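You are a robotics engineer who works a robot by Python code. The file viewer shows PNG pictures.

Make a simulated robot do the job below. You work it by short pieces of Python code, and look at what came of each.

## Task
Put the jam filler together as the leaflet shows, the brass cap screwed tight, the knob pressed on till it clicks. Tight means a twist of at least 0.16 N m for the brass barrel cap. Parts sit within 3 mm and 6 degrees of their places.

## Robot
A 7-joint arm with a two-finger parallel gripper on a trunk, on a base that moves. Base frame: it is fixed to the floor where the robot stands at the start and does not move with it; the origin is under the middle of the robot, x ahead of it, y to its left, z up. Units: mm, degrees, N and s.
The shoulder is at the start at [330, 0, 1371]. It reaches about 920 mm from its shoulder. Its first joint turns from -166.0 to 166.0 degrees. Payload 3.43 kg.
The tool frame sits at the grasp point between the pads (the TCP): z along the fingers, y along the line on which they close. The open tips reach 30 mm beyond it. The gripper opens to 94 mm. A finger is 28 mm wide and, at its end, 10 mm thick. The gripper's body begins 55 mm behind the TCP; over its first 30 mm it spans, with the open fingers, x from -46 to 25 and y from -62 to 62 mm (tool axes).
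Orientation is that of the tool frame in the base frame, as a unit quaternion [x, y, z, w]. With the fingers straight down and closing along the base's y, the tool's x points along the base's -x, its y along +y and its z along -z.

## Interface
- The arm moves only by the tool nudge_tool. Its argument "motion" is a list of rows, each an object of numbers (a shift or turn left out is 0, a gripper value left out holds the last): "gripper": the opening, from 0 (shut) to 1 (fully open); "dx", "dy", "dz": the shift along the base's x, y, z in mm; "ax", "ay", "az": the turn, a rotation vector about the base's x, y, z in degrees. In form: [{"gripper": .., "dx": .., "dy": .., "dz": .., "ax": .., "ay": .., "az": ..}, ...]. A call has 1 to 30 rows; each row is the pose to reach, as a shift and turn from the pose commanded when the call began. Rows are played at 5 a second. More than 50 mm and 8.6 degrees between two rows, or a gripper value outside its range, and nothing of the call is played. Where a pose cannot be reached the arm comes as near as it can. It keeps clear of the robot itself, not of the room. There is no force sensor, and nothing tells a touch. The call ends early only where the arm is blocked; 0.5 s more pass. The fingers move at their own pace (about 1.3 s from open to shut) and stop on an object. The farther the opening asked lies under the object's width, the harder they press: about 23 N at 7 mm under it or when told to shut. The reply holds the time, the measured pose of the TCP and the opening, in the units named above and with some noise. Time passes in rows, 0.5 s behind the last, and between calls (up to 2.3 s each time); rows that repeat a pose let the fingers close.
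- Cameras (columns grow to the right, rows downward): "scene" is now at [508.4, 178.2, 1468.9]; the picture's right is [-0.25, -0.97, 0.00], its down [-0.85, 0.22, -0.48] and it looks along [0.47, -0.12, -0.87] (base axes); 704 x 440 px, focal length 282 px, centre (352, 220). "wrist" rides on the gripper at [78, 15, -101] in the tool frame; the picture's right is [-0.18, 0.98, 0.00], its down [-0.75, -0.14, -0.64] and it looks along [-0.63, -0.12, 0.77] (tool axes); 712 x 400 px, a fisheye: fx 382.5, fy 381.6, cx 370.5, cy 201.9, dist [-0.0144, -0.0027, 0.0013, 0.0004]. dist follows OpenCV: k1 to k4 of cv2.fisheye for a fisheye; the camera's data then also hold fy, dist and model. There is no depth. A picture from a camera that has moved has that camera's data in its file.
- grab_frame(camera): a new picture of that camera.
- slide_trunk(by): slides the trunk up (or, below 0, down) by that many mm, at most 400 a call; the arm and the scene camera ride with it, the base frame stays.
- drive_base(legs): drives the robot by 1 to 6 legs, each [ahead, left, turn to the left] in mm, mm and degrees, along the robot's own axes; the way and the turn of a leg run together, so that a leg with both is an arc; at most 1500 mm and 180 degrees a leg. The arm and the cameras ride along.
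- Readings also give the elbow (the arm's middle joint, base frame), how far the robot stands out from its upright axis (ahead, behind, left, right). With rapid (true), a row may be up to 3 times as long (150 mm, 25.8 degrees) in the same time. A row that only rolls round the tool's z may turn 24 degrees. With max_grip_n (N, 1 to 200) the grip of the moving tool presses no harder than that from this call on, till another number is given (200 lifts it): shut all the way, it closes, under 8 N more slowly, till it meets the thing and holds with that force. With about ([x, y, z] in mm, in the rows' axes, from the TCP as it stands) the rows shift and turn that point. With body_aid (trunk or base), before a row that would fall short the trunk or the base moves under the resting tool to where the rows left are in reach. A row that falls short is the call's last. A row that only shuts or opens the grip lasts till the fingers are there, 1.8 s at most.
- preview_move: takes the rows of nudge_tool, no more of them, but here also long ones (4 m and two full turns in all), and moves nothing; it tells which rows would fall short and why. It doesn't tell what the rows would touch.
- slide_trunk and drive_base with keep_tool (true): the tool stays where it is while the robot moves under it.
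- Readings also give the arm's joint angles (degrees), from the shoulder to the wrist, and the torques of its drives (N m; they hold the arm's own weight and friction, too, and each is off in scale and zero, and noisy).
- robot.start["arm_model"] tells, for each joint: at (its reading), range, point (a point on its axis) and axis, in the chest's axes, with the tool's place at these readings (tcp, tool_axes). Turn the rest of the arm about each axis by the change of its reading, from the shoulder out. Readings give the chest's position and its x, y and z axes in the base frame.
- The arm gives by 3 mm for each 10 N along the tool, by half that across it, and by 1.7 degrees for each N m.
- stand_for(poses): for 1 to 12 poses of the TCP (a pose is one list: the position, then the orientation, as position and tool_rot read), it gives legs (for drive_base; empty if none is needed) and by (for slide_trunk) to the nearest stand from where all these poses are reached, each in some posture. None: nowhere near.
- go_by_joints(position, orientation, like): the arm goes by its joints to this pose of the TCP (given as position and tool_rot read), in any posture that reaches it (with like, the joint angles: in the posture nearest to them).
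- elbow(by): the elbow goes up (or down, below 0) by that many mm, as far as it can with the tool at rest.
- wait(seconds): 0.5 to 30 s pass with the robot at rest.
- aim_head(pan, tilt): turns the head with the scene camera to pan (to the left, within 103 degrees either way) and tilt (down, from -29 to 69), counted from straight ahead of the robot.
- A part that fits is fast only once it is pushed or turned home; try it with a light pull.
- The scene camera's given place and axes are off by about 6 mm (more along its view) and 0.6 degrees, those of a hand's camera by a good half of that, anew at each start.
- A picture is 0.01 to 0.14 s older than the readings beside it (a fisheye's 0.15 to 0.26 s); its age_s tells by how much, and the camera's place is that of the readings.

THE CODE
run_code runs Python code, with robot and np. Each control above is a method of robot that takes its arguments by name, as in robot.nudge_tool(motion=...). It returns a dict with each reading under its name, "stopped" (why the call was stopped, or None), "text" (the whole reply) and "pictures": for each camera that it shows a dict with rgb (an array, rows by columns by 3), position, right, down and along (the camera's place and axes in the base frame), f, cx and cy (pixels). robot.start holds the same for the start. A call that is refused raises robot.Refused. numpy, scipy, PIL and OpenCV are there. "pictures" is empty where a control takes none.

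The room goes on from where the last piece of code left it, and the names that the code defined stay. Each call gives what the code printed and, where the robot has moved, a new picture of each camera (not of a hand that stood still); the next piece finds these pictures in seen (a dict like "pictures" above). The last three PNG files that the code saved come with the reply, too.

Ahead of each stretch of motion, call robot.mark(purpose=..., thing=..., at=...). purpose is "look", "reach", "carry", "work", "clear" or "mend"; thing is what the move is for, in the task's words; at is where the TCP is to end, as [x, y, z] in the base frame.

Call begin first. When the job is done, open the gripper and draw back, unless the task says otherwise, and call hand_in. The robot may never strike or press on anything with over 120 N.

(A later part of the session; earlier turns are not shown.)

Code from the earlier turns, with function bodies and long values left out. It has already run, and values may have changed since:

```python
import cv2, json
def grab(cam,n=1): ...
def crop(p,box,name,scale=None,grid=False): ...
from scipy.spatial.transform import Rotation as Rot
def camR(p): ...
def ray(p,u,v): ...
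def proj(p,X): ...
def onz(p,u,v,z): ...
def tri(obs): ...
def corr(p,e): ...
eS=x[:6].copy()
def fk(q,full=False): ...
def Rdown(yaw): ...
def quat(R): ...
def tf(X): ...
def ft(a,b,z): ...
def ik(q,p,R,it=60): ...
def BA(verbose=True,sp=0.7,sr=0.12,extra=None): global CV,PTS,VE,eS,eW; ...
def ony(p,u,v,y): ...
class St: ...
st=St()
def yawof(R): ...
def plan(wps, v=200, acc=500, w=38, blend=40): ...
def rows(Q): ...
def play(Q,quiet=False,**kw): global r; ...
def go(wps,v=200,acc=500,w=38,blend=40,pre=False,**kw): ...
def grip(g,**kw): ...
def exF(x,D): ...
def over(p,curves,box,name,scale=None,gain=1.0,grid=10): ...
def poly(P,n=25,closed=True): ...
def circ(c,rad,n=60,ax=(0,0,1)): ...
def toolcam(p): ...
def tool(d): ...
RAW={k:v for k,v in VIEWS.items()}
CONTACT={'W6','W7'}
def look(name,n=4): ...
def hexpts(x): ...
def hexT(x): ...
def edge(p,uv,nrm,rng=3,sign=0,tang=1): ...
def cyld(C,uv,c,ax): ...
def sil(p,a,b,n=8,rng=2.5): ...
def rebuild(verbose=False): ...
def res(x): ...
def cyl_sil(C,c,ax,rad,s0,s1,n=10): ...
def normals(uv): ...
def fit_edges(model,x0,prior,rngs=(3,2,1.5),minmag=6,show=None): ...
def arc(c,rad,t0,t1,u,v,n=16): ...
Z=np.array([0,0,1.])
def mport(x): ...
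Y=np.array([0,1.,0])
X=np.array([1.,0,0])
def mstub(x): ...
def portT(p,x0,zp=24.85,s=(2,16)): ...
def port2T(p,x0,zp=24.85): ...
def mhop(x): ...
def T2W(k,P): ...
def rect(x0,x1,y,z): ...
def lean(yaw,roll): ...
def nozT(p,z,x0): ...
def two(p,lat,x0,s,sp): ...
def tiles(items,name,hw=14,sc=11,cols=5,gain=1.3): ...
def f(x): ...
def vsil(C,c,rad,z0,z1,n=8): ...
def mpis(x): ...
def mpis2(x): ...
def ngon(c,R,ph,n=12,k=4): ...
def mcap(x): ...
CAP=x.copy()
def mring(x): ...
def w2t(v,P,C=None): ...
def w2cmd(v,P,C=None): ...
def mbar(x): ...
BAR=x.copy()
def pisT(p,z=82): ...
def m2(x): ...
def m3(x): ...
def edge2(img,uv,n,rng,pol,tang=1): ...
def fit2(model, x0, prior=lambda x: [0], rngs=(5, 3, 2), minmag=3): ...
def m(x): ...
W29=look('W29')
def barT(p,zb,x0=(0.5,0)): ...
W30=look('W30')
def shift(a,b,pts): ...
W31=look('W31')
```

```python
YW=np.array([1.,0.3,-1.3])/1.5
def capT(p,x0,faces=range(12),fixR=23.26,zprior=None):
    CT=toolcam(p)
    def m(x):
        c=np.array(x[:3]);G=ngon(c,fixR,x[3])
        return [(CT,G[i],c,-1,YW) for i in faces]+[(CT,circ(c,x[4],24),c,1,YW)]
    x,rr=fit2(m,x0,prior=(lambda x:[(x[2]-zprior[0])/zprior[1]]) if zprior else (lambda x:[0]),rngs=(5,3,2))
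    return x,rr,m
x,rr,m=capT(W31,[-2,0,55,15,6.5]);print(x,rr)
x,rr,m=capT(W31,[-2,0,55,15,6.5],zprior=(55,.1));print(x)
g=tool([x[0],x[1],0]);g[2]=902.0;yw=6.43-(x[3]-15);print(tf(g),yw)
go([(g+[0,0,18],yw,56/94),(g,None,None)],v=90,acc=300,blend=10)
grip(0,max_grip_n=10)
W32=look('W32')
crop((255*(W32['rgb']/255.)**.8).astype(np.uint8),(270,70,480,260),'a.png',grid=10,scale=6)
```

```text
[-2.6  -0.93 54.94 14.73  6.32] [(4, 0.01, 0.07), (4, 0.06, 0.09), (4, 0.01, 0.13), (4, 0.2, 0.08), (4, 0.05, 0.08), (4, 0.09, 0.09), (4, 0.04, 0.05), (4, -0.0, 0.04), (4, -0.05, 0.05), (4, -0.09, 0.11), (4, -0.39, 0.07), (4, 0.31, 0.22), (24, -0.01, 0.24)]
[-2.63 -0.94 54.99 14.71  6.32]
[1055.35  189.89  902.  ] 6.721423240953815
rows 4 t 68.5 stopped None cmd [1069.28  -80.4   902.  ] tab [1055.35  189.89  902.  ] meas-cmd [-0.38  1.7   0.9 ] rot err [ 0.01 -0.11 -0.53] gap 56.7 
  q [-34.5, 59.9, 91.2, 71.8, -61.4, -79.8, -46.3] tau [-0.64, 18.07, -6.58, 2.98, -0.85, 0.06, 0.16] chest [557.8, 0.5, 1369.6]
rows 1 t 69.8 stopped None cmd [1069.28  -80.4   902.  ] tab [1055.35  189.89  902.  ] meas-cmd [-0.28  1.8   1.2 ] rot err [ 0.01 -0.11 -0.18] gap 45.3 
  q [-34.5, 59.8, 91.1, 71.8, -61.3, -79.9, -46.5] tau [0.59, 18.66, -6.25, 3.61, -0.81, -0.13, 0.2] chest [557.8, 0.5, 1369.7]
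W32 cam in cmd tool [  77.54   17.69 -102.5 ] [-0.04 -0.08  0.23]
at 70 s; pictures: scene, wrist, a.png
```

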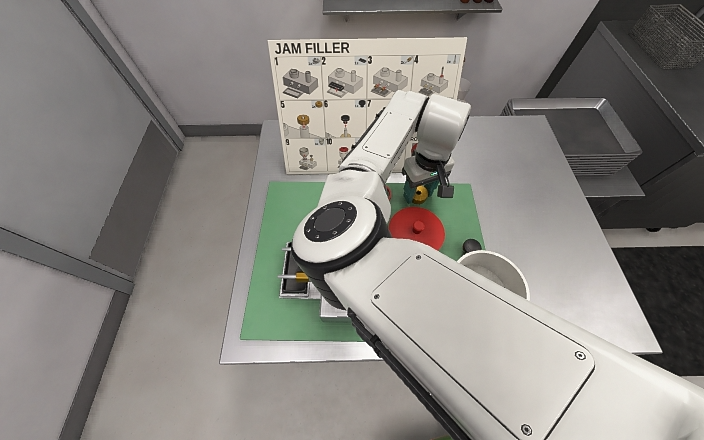

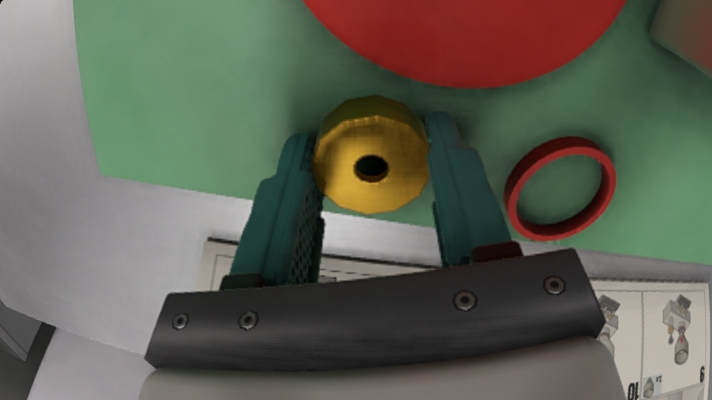

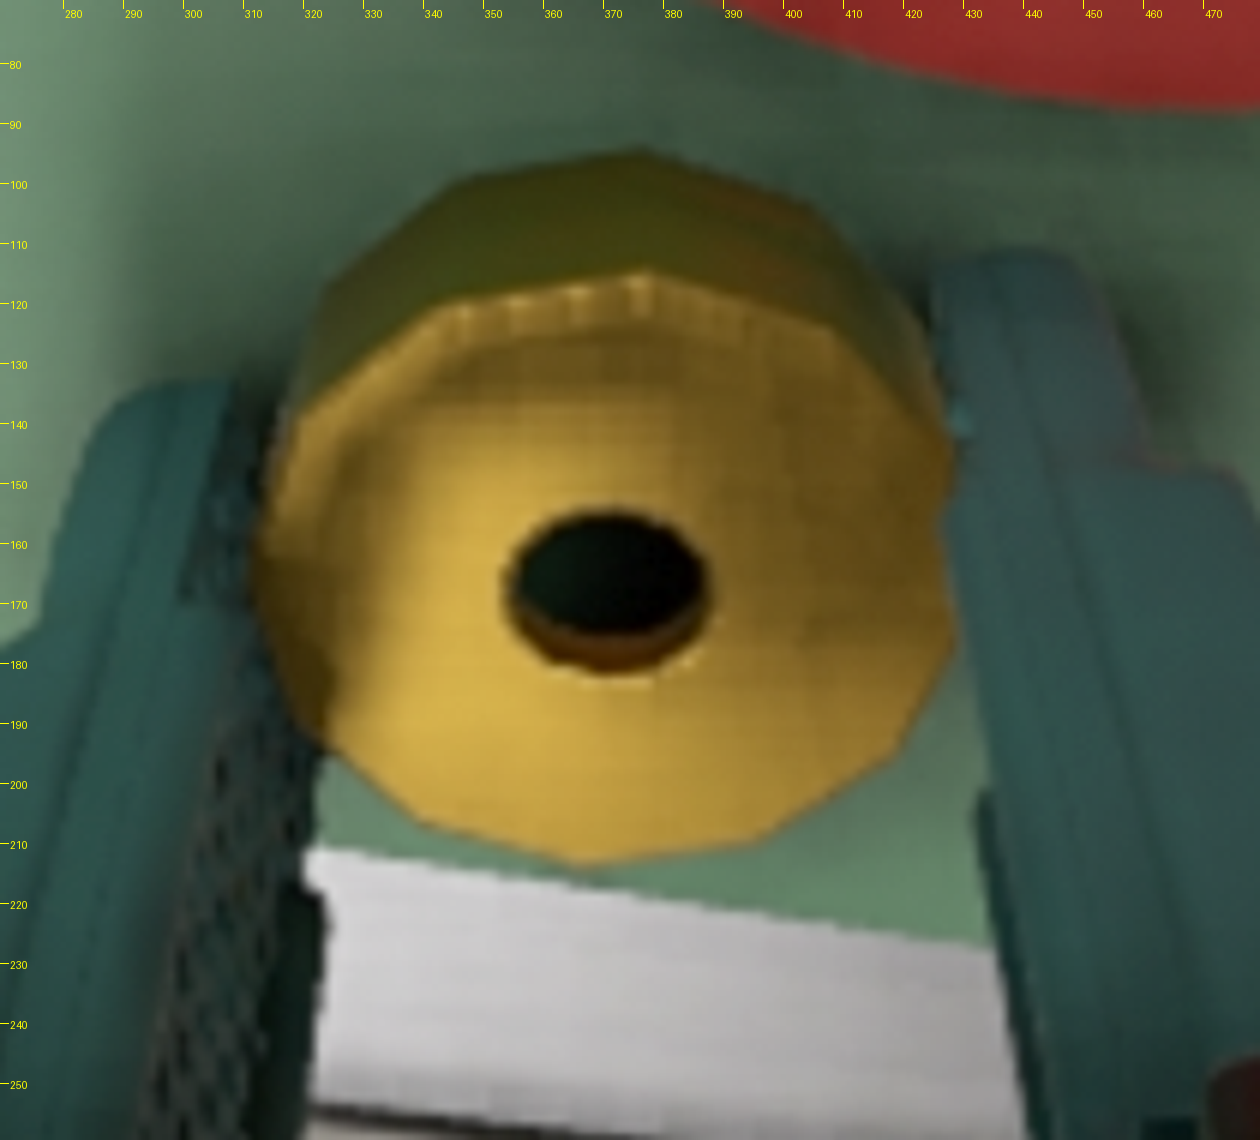

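```python
x,rr,m=capT(W32,[0,0,17,15,6.4],faces=[0,4,5,6,9,10,11]);print(x,rr);CH=x.copy()
bw=ft(793.8,353.6,0)
wps=[(st.p+[0,0,90],18,None),(np.r_[bw[:2],1160],108,None),(np.r_[bw[:2],1140],120,None)]
go(wps,v=200,w=41,blend=[45,40],pre=True)
q=np.array([-89.0,73.3,101.0,121.7,-69.9,-89.5,-19.6]);ch=np.array([557.8,.5,1370.])
for y in list(range(-14,121,10))+[120]: q,e=ik(q,np.r_[bw[:2],1012]-ch,Rdown(y))
print(q.round())
for y in list(range(120,-200,-10)): q,e=ik(q,np.r_[bw[:2],1012]-ch,Rdown(y))
print(q.round())
robot.mark(purpose='carry',thing='brass cap',at=np.r_[bw[:2],1015].tolist())
go(wps,v=200,w=41,blend=[45,40])
W33=look('W33');S33=grab('scene',4)
crop((255*(W33['rgb']/255.)**.8).astype(np.uint8),(300,0,450,220),'a.png',grid=10,scale=6)
```

```text
[ 0.38 -0.19 17.68 15.78  6.43] [(4, -0.75, 0.29), (4, -0.2, 0.05), (4, -0.09, 0.11), (4, 0.1, 0.04), (4, 0.4, 0.31), (4, 0.11, 0.07), (4, 0.15, 0.12), (24, 0.01, 0.28)]
17 every row is in reach
[ -96.   46.   88.  122.  -51. -113. -137.]
[-79.  93. 119. 119. -78. -64. 148.]
rows 17 t 73.6 stopped None cmd [ 857.05  143.59 1140.  ] tab [ 793.8  353.6 1140. ] meas-cmd [0.75 2.11 0.1 ] rot err [-0.08  0.31 -0.26] gap 45.2 
  q [-87.0, 79.1, 87.1, 124.9, -82.8, -98.7, -156.7] tau [0.59, 13.95, -7.38, 0.74, -0.76, -0.02, 0.12] chest [558.2, -0.6, 1370.6]
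W33 cam in cmd tool [  77.08   13.27 -102.3 ] [-0.2  -0.06  0.45]
at 74 s; pictures: scene, wrist, a.png
```

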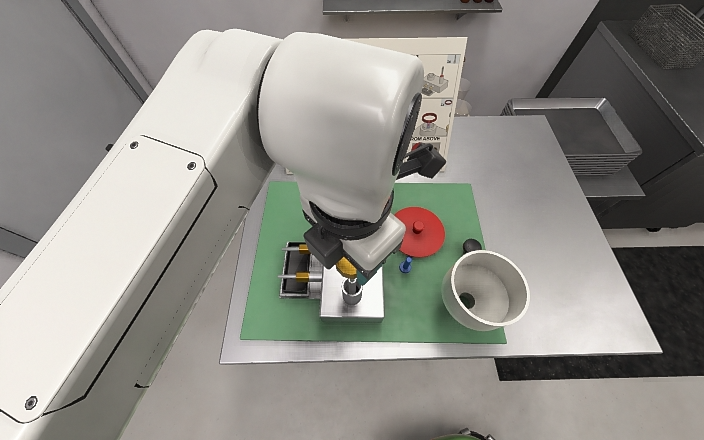

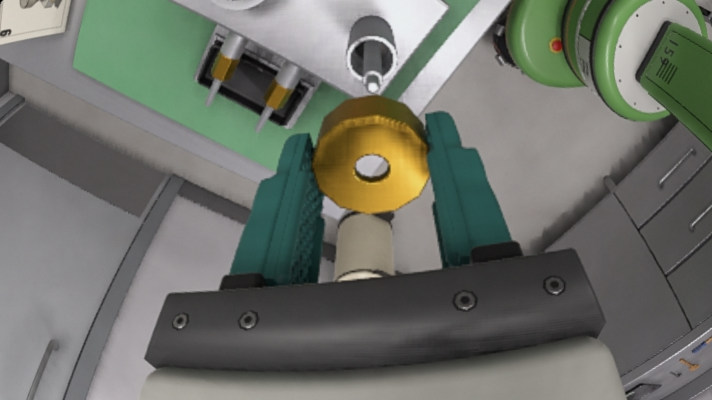

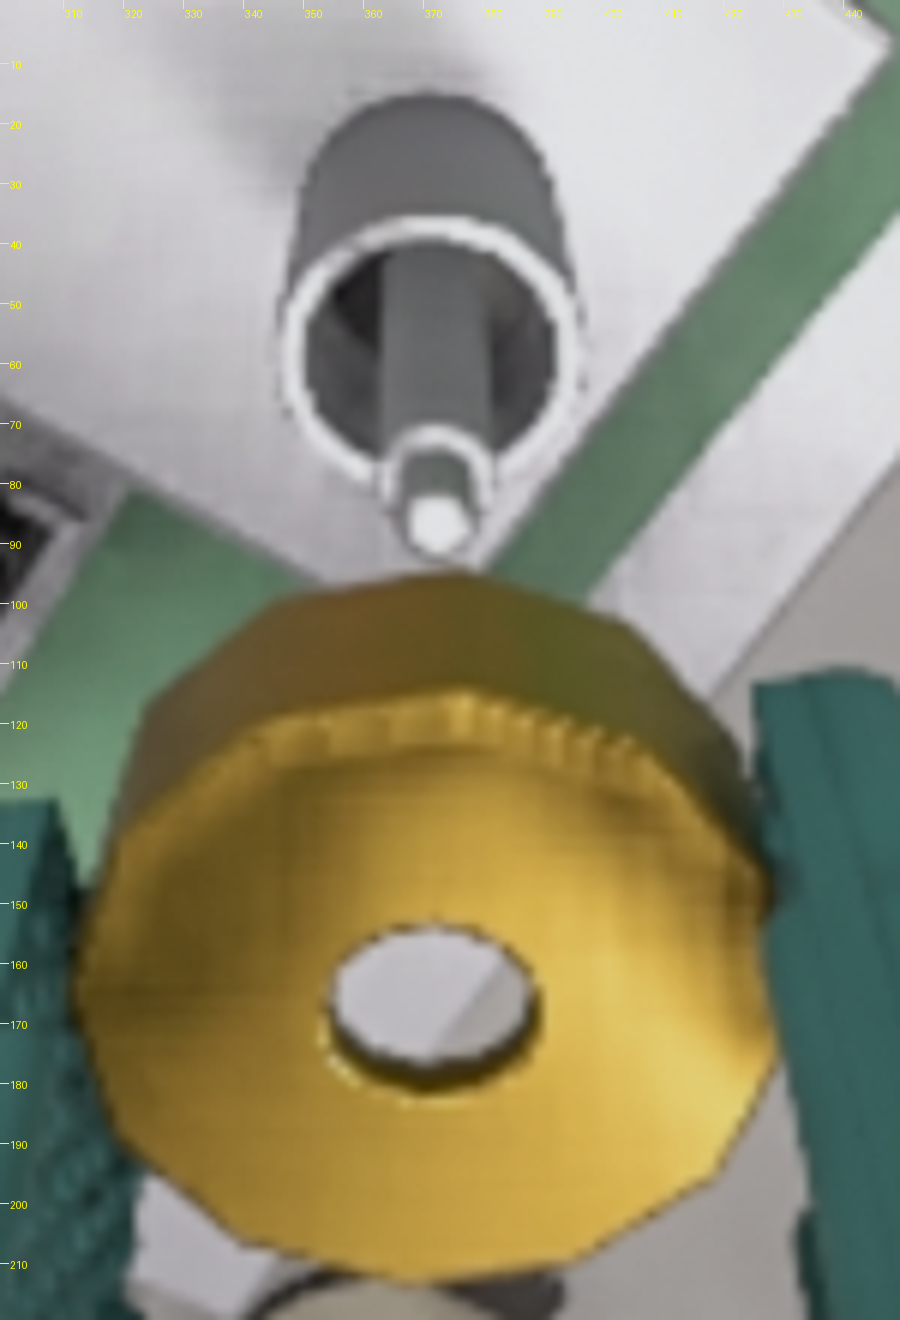

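```python
CT=toolcam(W33);zb=1140.5-991.5;zt=1140.5-1040.5
def m(x):
    c=np.array([x[0],x[1],zb]);cb=np.array([x[0]+x[4],x[1],zb+66.3]);t=np.array([x[5],x[6],zt]);s=np.array([x[8],x[9],zt+11.4])
    return [(CT,arc(c,x[2],-130,130,X,Y,30),c,1),(CT,arc(c,x[3],-65,65,X,Y,20),c,-1),(CT,arc(cb,x[3],-70,70,X,Y,20),cb,1)]+[(CT,P,c+[0,0,30],1) for P in cyl_sil(CT,c,Z,x[3],15,55,8)]+[(CT,circ(t,x[7],16),t,-1),(CT,arc(s,x[10],-70,70,X,Y,12),s,-1)]
x,rr=fit2(m,[0,-.5,14.6,17.6,0,0,0,2.7,0,0,5.8],prior=lambda x:[(x[10]-5.8)/.1],rngs=(3,2,2));print(x,rr)
over(CT,[it[1] for it in m(x)],(335,5,410,100),'a.png')
bx=x.copy()
```

```text
[-0.28  0.05 14.52 17.63  0.49 -0.45  0.62  2.75 -0.4   0.6   5.76] [(30, 0.07, 0.28), (20, 0.3, 0.29), (20, -0.0, 0.24), (8, -0.39, 0.25), (8, -0.54, 0.2), (16, 0.0, 0.23), (12, 0.04, 0.22)]
at 74 s; pictures: a.png
```

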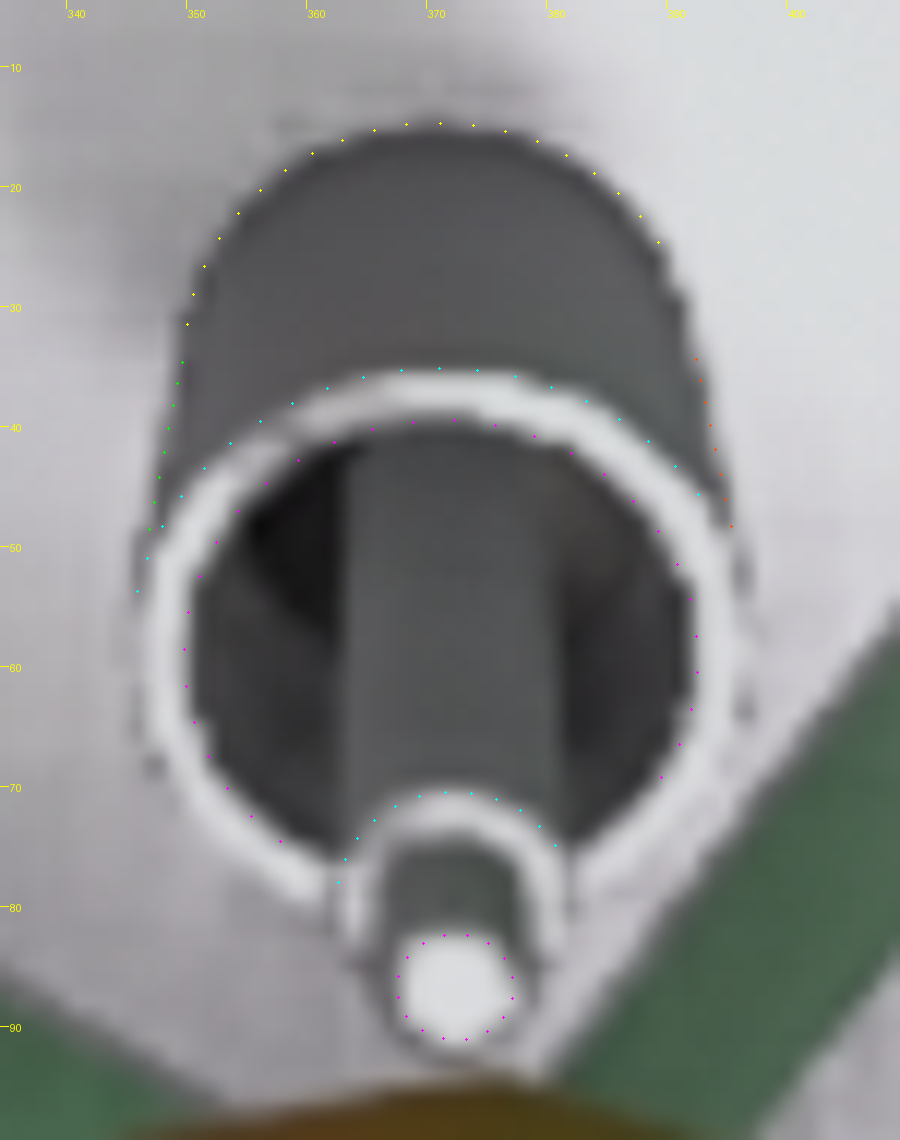

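```python
t=tool([-0.8,0.75,0])
go([(np.r_[t[:2],1120],None,None),(np.r_[t[:2],1056],None,None)],v=80,acc=150,blend=8)
W34=look('W34')
crop((255*(W34['rgb']/255.)**.8).astype(np.uint8),(335,135,410,200),'a.png',grid=10,scale=14)
```

```text
rows 8 t 75.5 stopped None cmd [ 856.   143.9 1056. ] tab [ 792.7   353.64 1056.  ] meas-cmd [ 0.8  2.2 -0.4] rot err [ 0.02  0.26 -0.51] gap 45.2 
  q [-89.3, 72.2, 97.7, 122.3, -71.0, -93.4, -153.1] tau [-0.24, 13.81, -7.28, 2.57, -0.92, 0.05, 0.18] chest [557.8, 1.0, 1372.9]
W34 cam in cmd tool [  75.97   15.22 -100.9 ] [-0.3  -0.04  0.59]
at 75 s; pictures: scene, wrist, a.png
```

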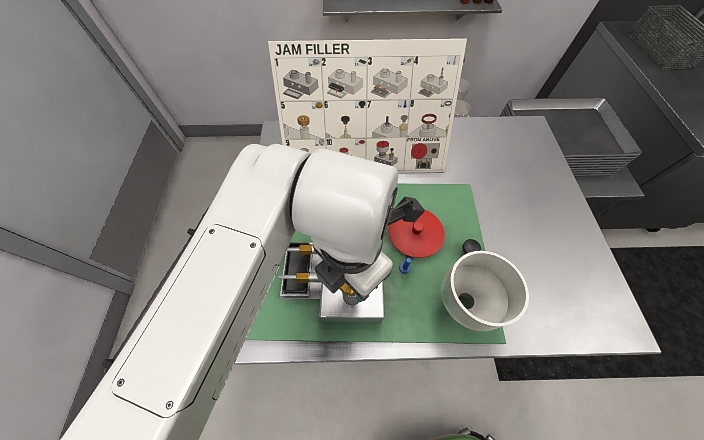

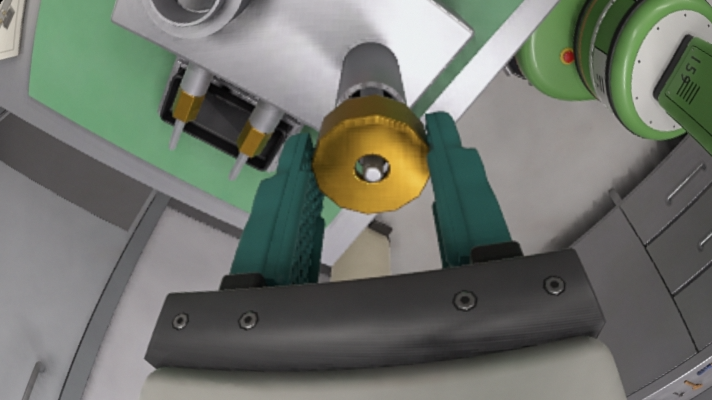

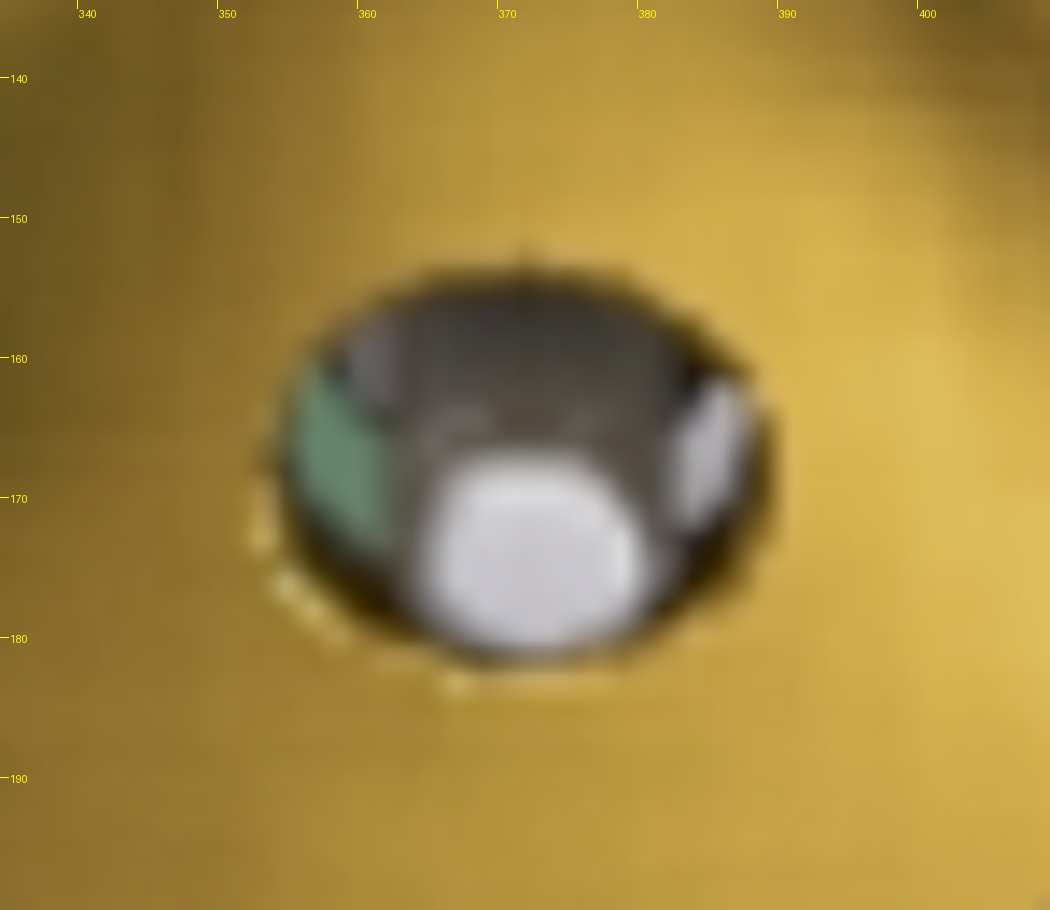

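```python
CT=toolcam(W34)
for z in(14.5,15.5,16.5):print(z,onz(CT,372.7,174.3,z))
print(onz(CT,371.8,168,17.5))
zb=1056.2-991.5
def m(x):
    c=np.array([x[0],x[1],zb]);cb=np.array([x[0]+x[2],x[1],zb+66.3])
    return [(CT,arc(c,14.55,-55,55,X,Y,14),c,1),(CT,arc(c,17.6,-55,55,X,Y,20),c,-1),(CT,arc(cb,17.6,-70,70,X,Y,20),cb,1)]+[(CT,P,c+[0,0,30],1) for P in cyl_sil(CT,c,Z,17.6,15,55,8)]
x,rr=fit2(m,[0,-.5,0],rngs=(3,2,2));print(x,rr)
over(CT,[it[1] for it in m(x)],(320,30,425,120),'a.png')
C=corr(S33,eS);over(C,[circ(ft(BAR[0],BAR[1],991.5),17.6,30),circ(ft(BAR[0],BAR[1],1040.7),3.7,12)],(330,255,375,310),'b.png')
```

```text
14.5 [-0.14  0.38 14.5 ]
15.5 [-0.85  0.26 15.5 ]
16.5 [-1.56  0.13 16.5 ]
[ 0.72  0.21 17.5 ]
[-0.22 -0.48  0.73] [(14, -0.35, 0.66), (20, 0.2, 0.26), (20, 0.01, 0.3), (8, -0.69, 0.27), (8, -0.86, 0.27)]
at 75 s; pictures: a.png, b.png
```

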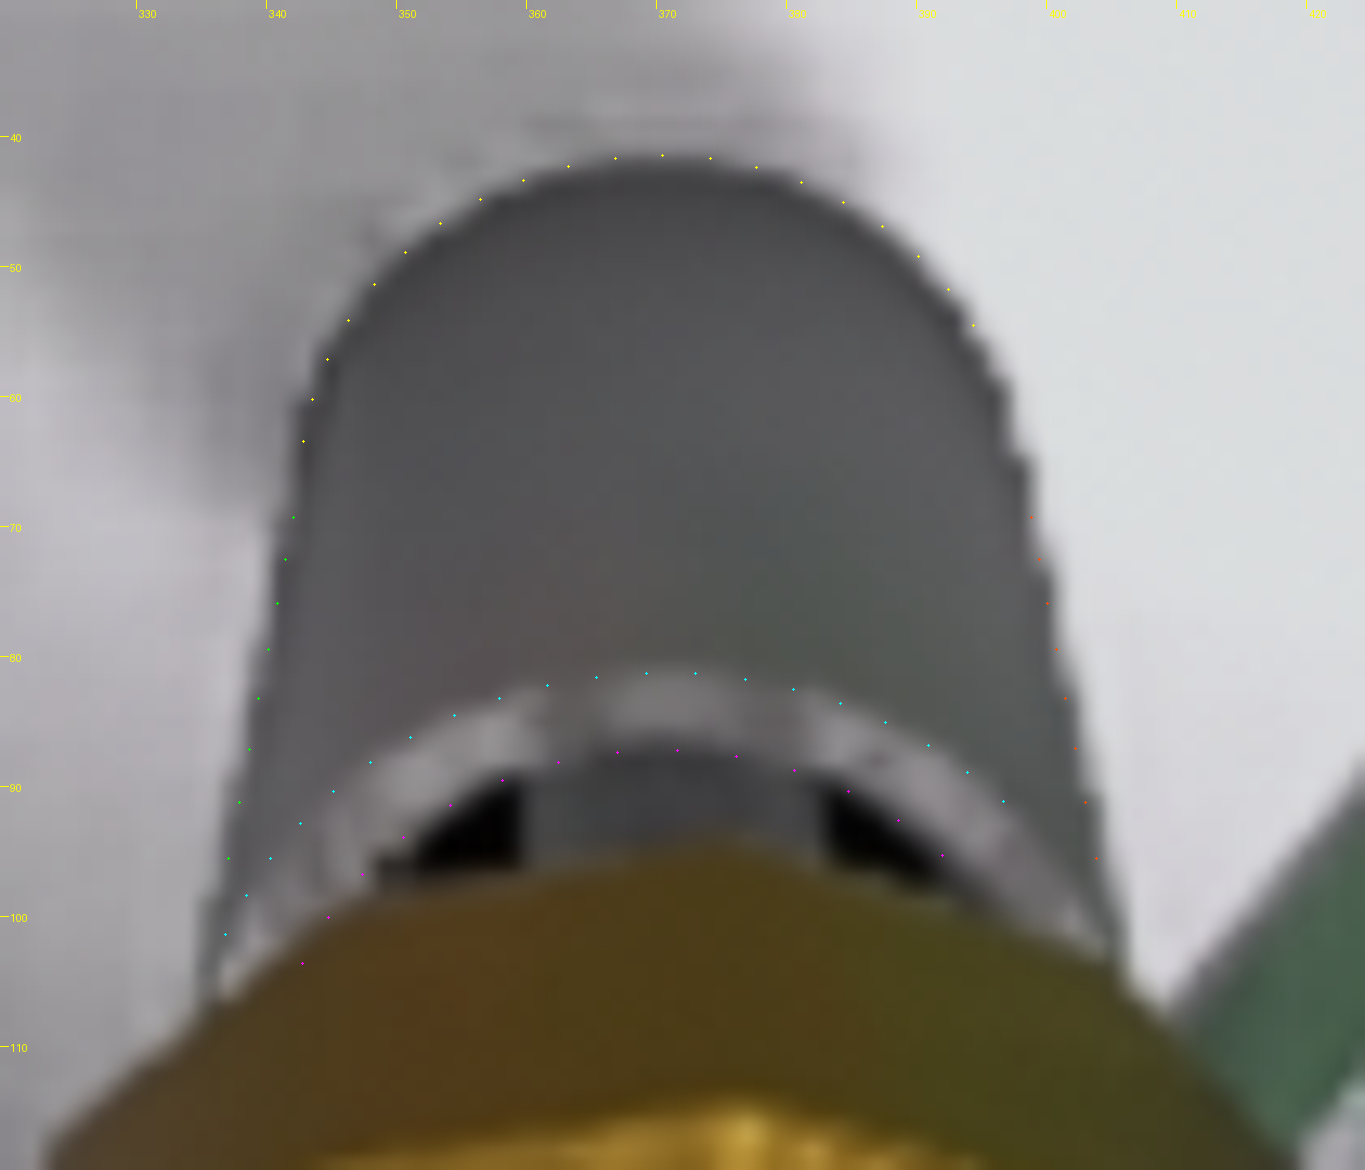

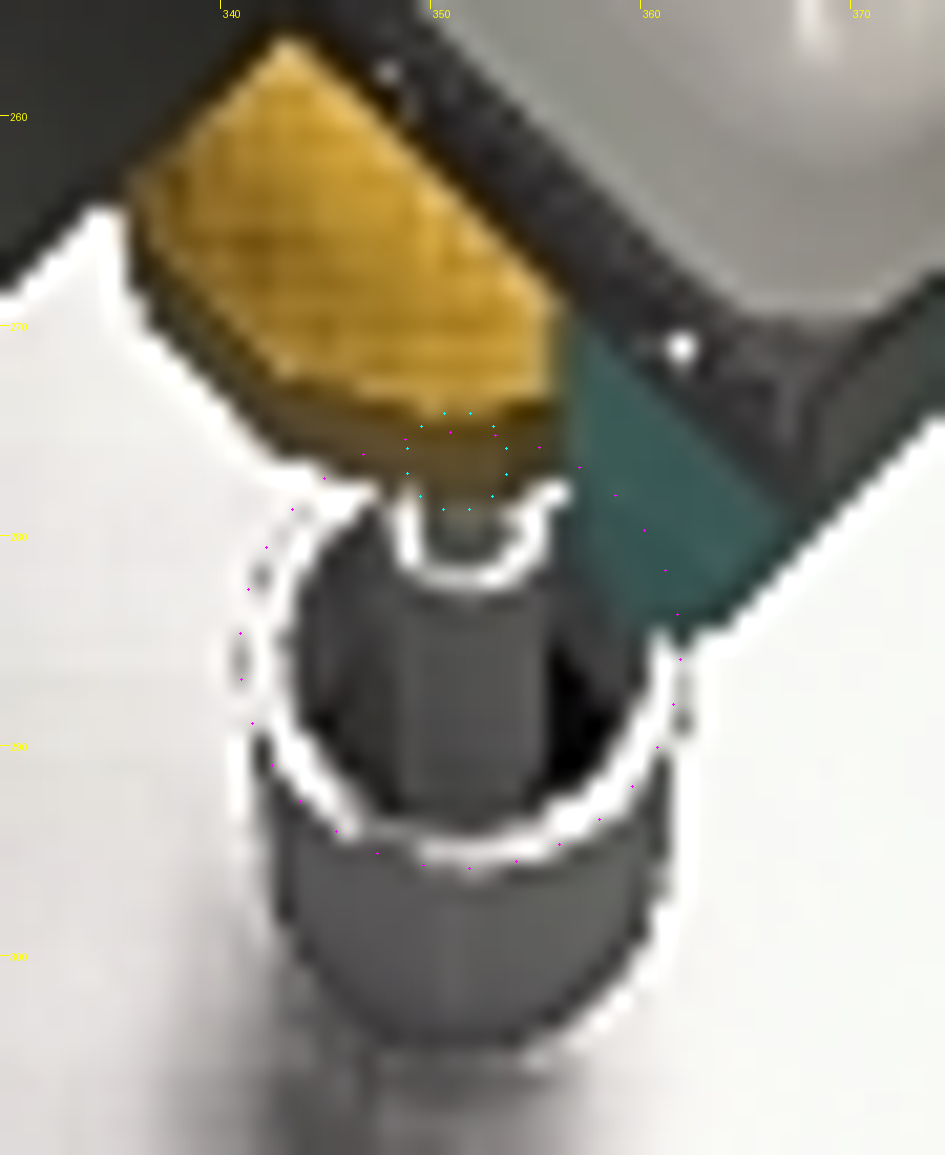

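```python
t=tool([-0.7,0,0])
go([(np.r_[t[:2],1054],None,None),(np.r_[t[:2],1046],None,None)],v=25,acc=100,blend=1)
W35=look('W35')
crop((255*(W35['rgb']/255.)**.8).astype(np.uint8),(300,30,450,230),'a.png',grid=10,scale=6)
```

```text
rows 4 t 76.6 stopped None cmd [ 855.65  144.51 1046.  ] tab [ 792.21  354.14 1046.  ] meas-cmd [1.15 1.19 0.3 ] rot err [-0.08  0.31 -0.51] gap 45.2 
  q [-89.4, 71.4, 98.7, 121.9, -69.9, -92.9, -152.9] tau [-1.05, 13.97, -6.93, 3.26, -0.8, 0.08, 0.11] chest [557.9, 1.0, 1372.9]
W35 cam in cmd tool [  77.66   12.91 -101.9 ] [-0.29 -0.15  0.56]
at 77 s; pictures: scene, wrist, a.png
```

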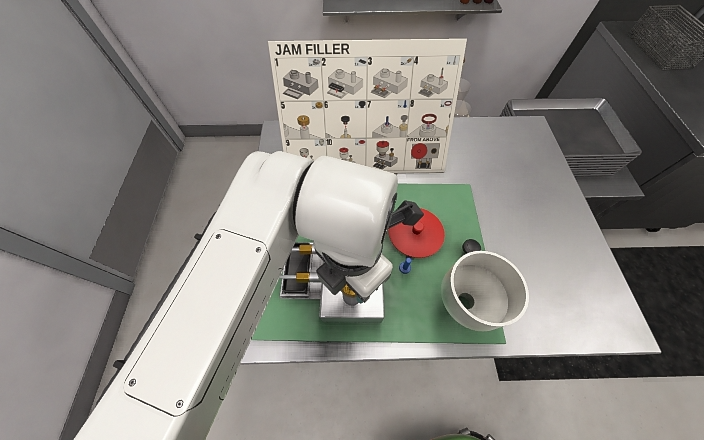

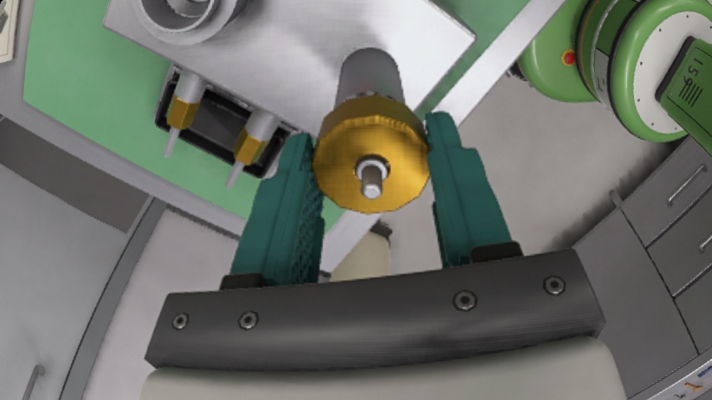

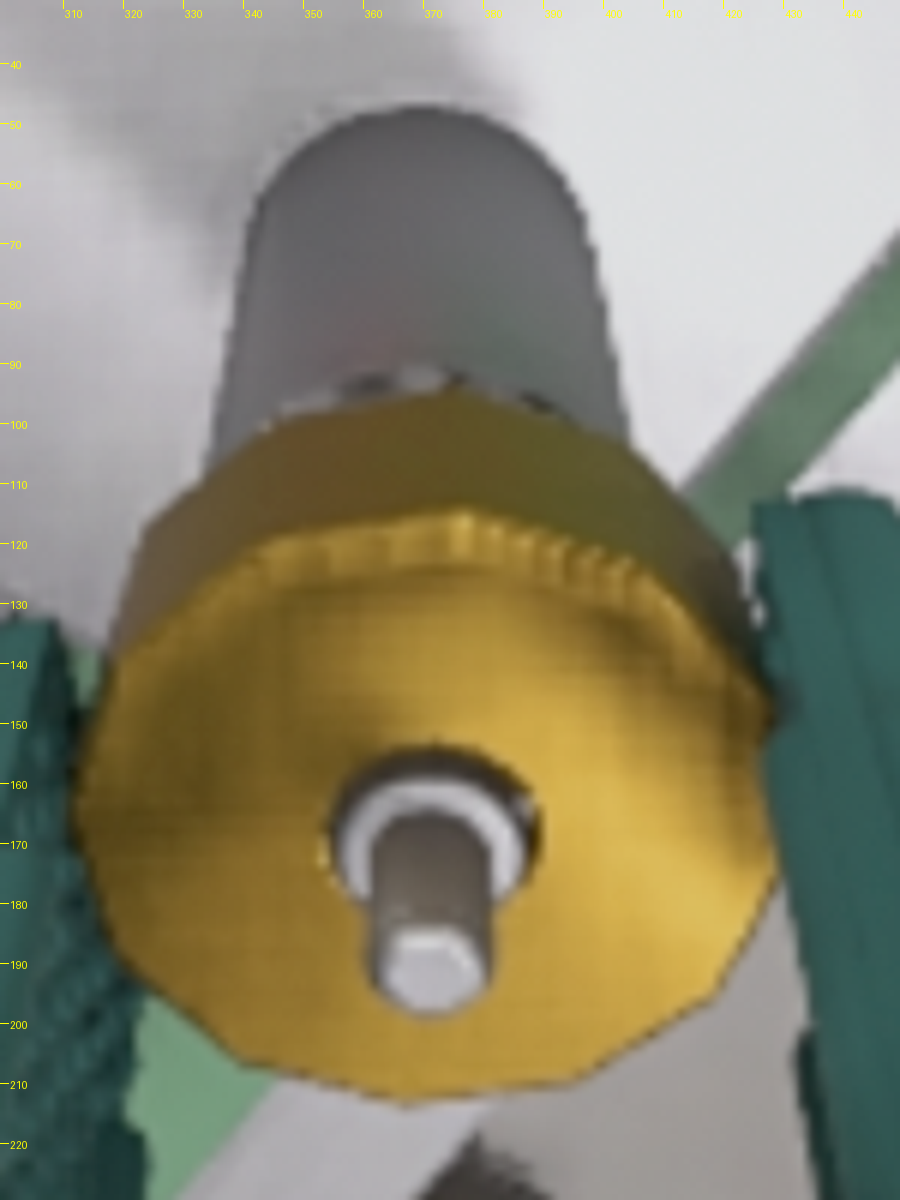

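```python
def barlow(p,ztcp,x0=(0,-.5)):
    CT=toolcam(p);zb=ztcp-991.5
    def m(x):
        c=np.array([x[0],x[1],zb]);cb=c+[0,0,66.3]
        return [(CT,arc(cb,x[2],-75,75,X,Y,24),cb,1)]+[(CT,P,c+[0,0,30],1) for P in cyl_sil(CT,c,Z,x[2],30,60,8)]
    return fit2(m,[*x0,17.9],rngs=(3,2,2))
print(barlow(W34,1056.2));x,rr=barlow(W35,1046.2);print(x,rr)
t=tool([0,x[1]*0.8,0])
robot.mark(purpose='work',thing='brass cap onto the barrel',at=np.r_[t[:2],1013].tolist())
go([(np.r_[t[:2],1036],None,None),(np.r_[t[:2],1022],None,None)],v=35,acc=100,blend=3)
W36=look('W36');CONTACT.add('W36')
print(barlow(W36,1022.2))
crop((255*(W36['rgb']/255.)**.8).astype(np.uint8),(300,30,450,270),'a.png',grid=10,scale=5)
```

```text
(array([-0.02, -0.6 , 18.03]), [(24, -0.01, 0.19), (8, -0.17, 0.22), (8, 0.1, 0.24)])
[-0.55 -1.2  18.03] [(24, -0.01, 0.18), (8, -0.03, 0.17), (8, 0.2, 0.33)]
rows 6 t 78.1 stopped None cmd [ 856.48  144.99 1022.  ] tab [ 792.9   354.82 1022.  ] meas-cmd [ 0.82 -0.79  0.4 ] rot err [ 0.07  0.35 -0.51] gap 45.2 
  q [-89.6, 70.4, 101.4, 120.4, -67.6, -90.8, -152.1] tau [0.32, 14.22, -8.64, 2.12, -0.39, 0.61, 0.16] chest [558.4, 0.6, 1370.2]
W36 cam in cmd tool [  77.54   13.69 -102.  ] [-0.31 -0.1   0.62]
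(array([ 0.15, -0.  , 17.95]), [(24, -0.01, 0.2), (7, 0.02, 0.25), (7, 0.2, 0.27)])
at 78 s; pictures: scene, wrist, a.png
```

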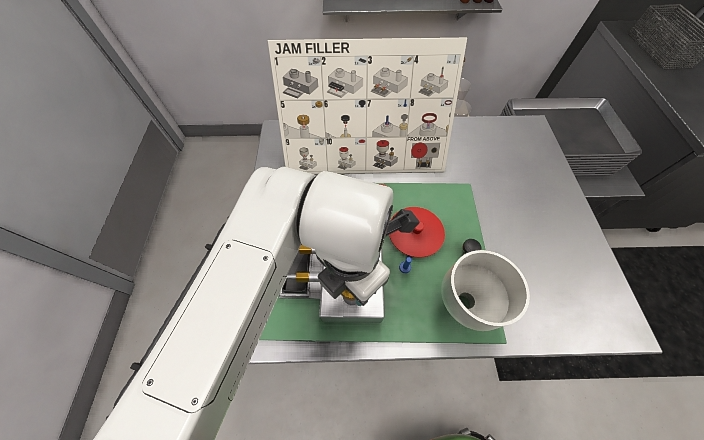

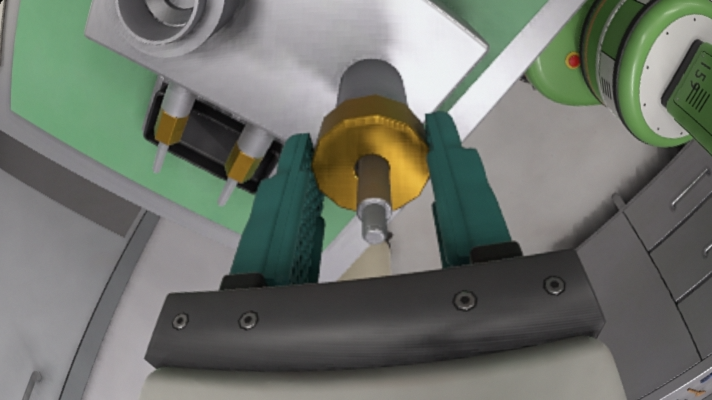

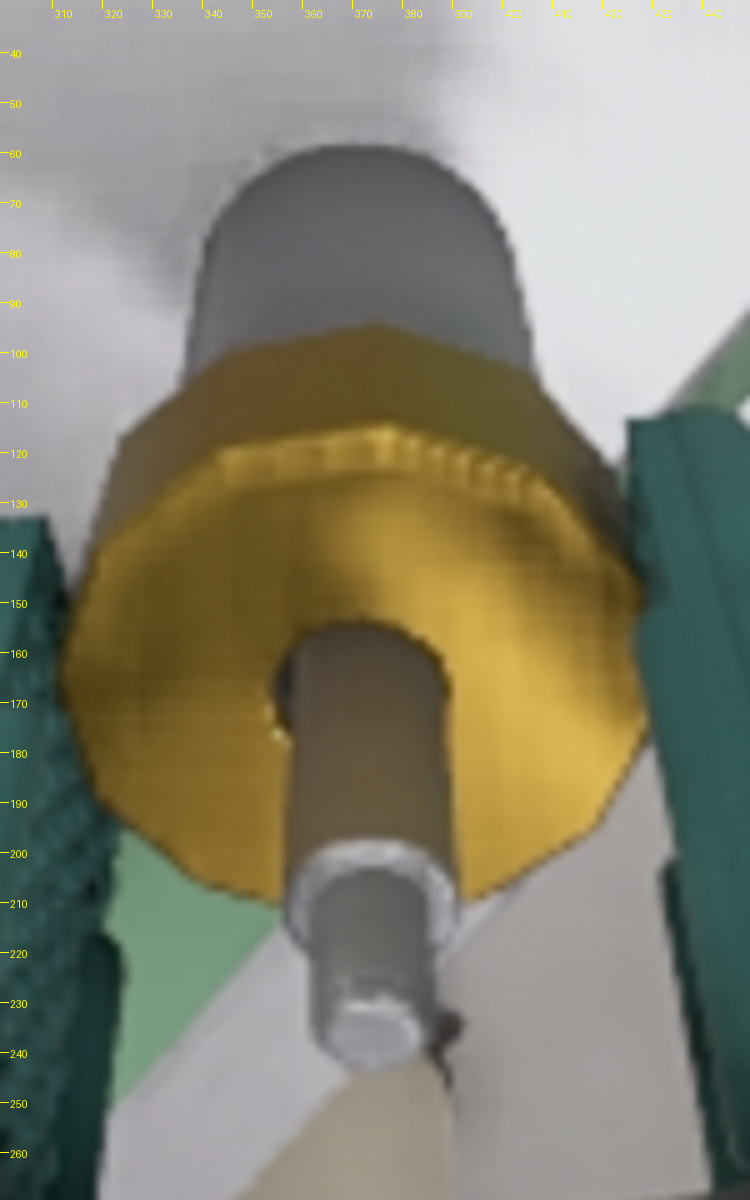

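```python
go([(st.p+[-.6,-.6,-7],None,None)],v=20,acc=100)
W37=look('W37');CONTACT.add('W37')
def zrel(p,z0):
    # height of the TCP from the rod's tip in the picture
    CT=toolcam(p)
    def m(x):
        t=np.array([x[0],x[1],x[2]]);return [(CT,arc(t+[0,0,11.4],5.8,-60,60,X,Y,12),t+[0,0,11.4],-1)]+[(CT,P,t+[0,0,20],1,np.array([1,.5,-.5])) for P in cyl_sil(CT,t,Z,5.9,18,30,6)]
    return fit2(m,[0.3,0.3,z0],prior=lambda x:[(x[0]-.3)/.01],rngs=(6,3,2))
print(zrel(W36,-18.5),zrel(W37,-24))
print(shift(W36,W37,[(373,234),(487,46),(158,170),(223,203),(12,114)]))
```

```text
rows 3 t 78.9 stopped None cmd [ 855.88  144.39 1015.  ] tab [ 792.47  354.09 1015.  ] meas-cmd [-0.38  1.11  5.9 ] rot err [ 0.11  0.2  -0.51] gap 45.0 
  q [-89.8, 70.1, 101.7, 120.3, -67.1, -90.6, -152.0] tau [0.05, 10.6, -2.89, 1.86, -0.05, 0.33, 0.01] chest [558.2, 0.6, 1370.5]
W37 cam in cmd tool [  76.37   12.9  -105.2 ] [-0.2  -0.13  0.48]
(array([  0.3 ,   0.66, -18.31]), [(12, -0.01, 0.62), (6, -0.04, 0.2), (6, -0.31, 0.35)]) (array([  0.3 ,   0.49, -20.1 ]), [(12, 0.01, 0.73), (6, -0.1, 0.27), (6, -0.26, 0.19)])
[[-0.29  3.8 ]
 [ 0.18  1.27]
 [-0.7   1.6 ]
 [-0.33  1.23]
 [-0.97  1.37]]
at 79 s; pictures: scene, wrist
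```

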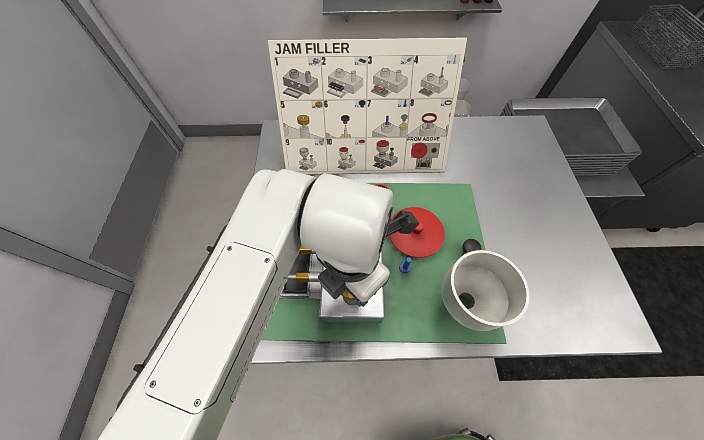

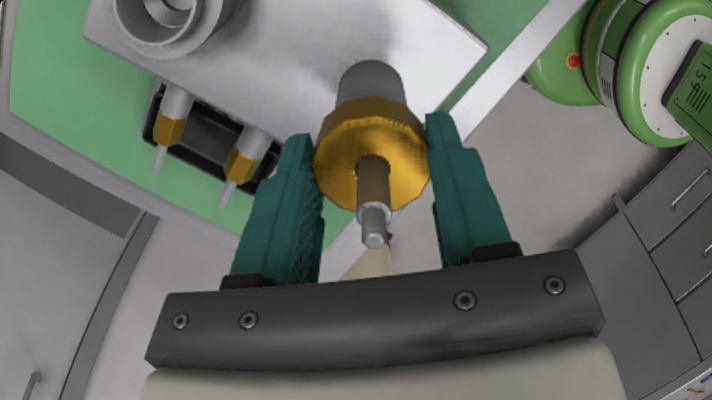

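```python
def screw(ang,dz,dz0=0,step=8.0,c=(0.7,0),dxy=(0,0),**kw):
    n=int(np.ceil(abs(ang)/step))+1;s=np.r_[.5,np.ones(n-2),.5];s=np.cumsum(s)/s.sum()
    cw=st.R@np.array([c[0],c[1],0.]);Q=[]
    for i,f in enumerate(s):
        Rz=Rot.from_euler('z',ang*f,degrees=True).as_matrix();d=cw-Rz@cw;k=min(1,(i+1)/2)
        Q.append([d[0]+dxy[0]*k,d[1]+dxy[1]*k,dz0*k+dz*f,0,0,ang*f,st.g])
    return play(Q,**kw)
def capang(p):
    x,rr,m=capT(p,[0.4,0,17.6,15.5,6.4],faces=[4,5,6,10,11,0]);return x
robot.mark(purpose='work',thing='screw the brass cap tight',at=np.r_[st.p[:2],1012].tolist())
screw(-90,-1.2,dz0=3)
W38=look('W38');CONTACT.add('W38')
print(zrel(W38,-21.5),yawof(st.R))
crop((255*(W38['rgb']/255.)**.8).astype(np.uint8),(300,30,450,270),'a.png',grid=10,scale=5)
```

```text
rows 13 t 81.9 stopped None cmd [ 856.84  144.13 1016.8 ] tab [ 793.46  354.08 1016.8 ] meas-cmd [-0.04 -0.33  3.  ] rot err [ 0.06 -0.22 -0.2 ] gap 45.3 
  q [-85.2, 82.3, 109.9, 119.7, -73.0, -76.8, -67.6] tau [-0.61, 13.83, -3.62, 2.73, -0.54, -0.47, 0.16] chest [557.6, -0.2, 1372.8]
W38 cam in cmd tool [  77.07   16.4  -104.  ] [ 0.14 -0.16  0.26]
(array([  0.3 ,   0.19, -21.53]), [(12, -0.0, 0.33), (6, -0.08, 0.21), (5, -0.37, 0.45)]) 29.999999999999996
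at 82 s; pictures: scene, wrist, a.png
```

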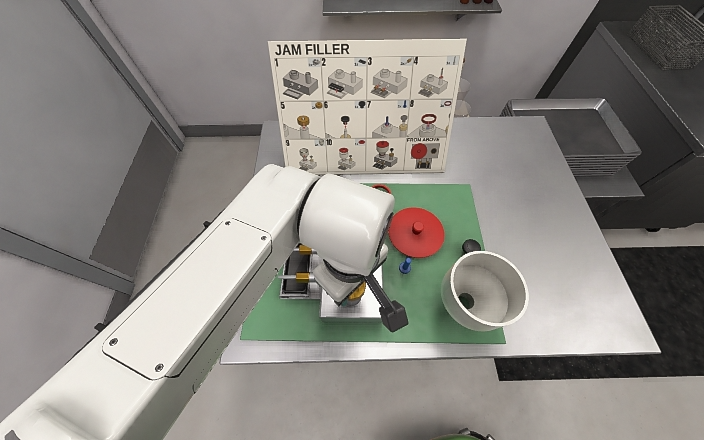

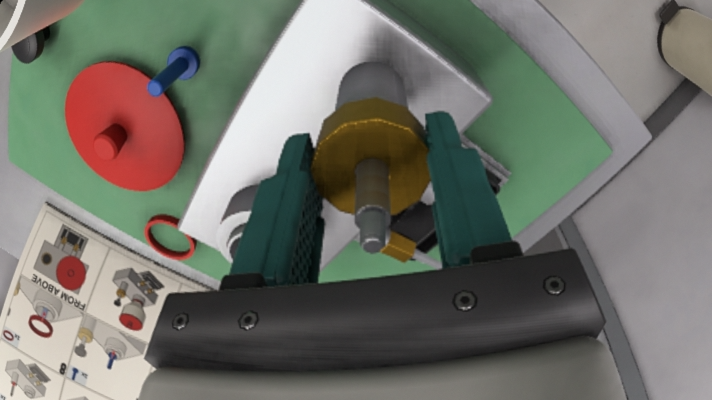

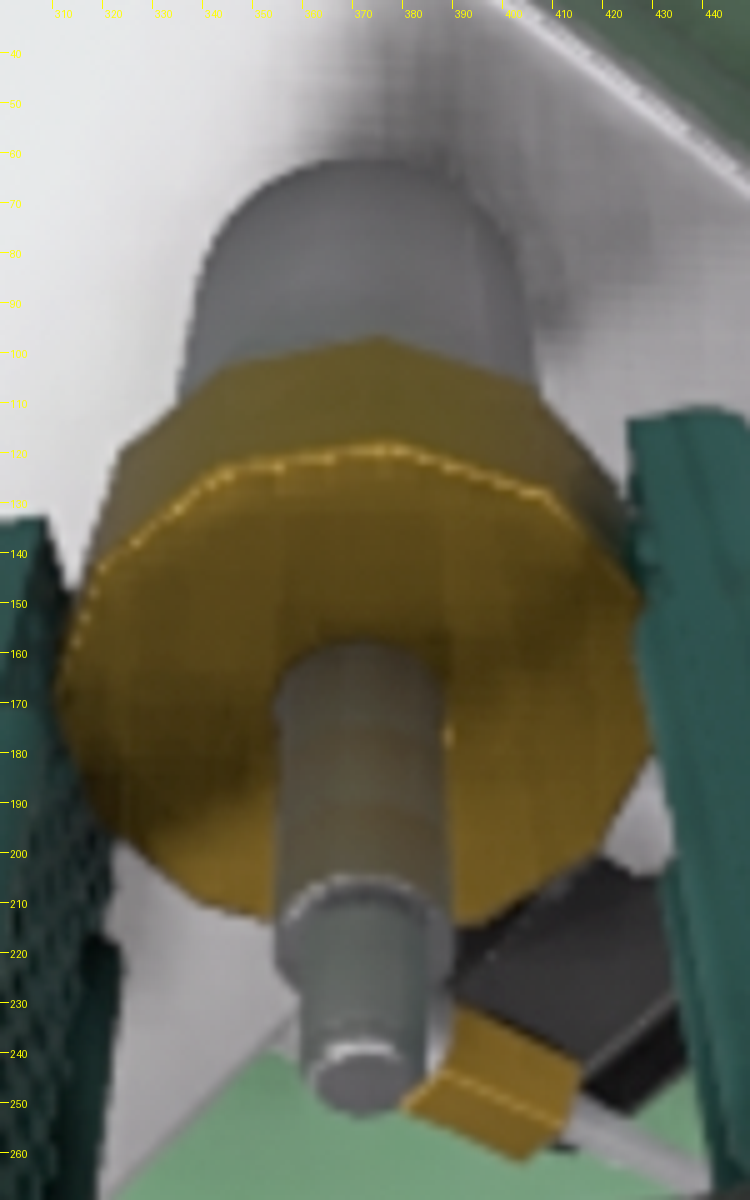

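```python
def capfit(p,x0):
    CT=toolcam(p)
    def m(x):
        c=np.array(x[:3]);G=ngon(c,23.26,x[3],k=6);B=ngon(c+[0,0,18.7],23.26,x[3],k=6)
        return [(CT,G[i],c,-1,YW) for i in(4,6)]+[(CT,B[i],c+[0,0,18.7],-1,YW) for i in(10,11,0)]
    return fit2(m,x0,rngs=(4,3,2),minmag=2),m
it=[]
for v in('W33','W36','W37','W38'):
    p=RAW[v]
    for uv in[(375,95),(376,116),(343,121),(312,165),(419,196)]: it.append((p,v,uv))
tiles(it,'a.png',hw=12,sc=12,gain=1.5)
for v in('W33','W36','W37','W38'):print(v,capfit(RAW[v],[0.4,0,17.4,15.5])[0])
```

```text
W33 (array([-0.52, -0.2 , 18.82, 15.04]), [(6, -0.11, 0.08), (6, 0.11, 0.07), (6, -0.13, 0.16), (6, 0.22, 0.15), (6, 0.0, 0.07)])
W36 (array([-0.48, -0.25, 18.86, 14.7 ]), [(6, -0.01, 0.08), (4, 0.03, 0.11), (6, -0.05, 0.14), (6, 0.14, 0.11), (6, -0.05, 0.05)])
W37 (array([-0.67, -0.22, 18.52, 14.27]), [(6, 0.02, 0.11), (4, 0.03, 0.09), (6, -0.0, 0.14), (6, 0.09, 0.04), (6, -0.05, 0.1)])
W38 (array([-0.67, -0.07, 16.49, 14.4 ]), [(6, -0.12, 0.07), (3, 0.3, 0.05), (6, -0.09, 0.15), (6, 0.0, 0.07), (6, 0.09, 0.06)])
at 82 s; pictures: a.png
```

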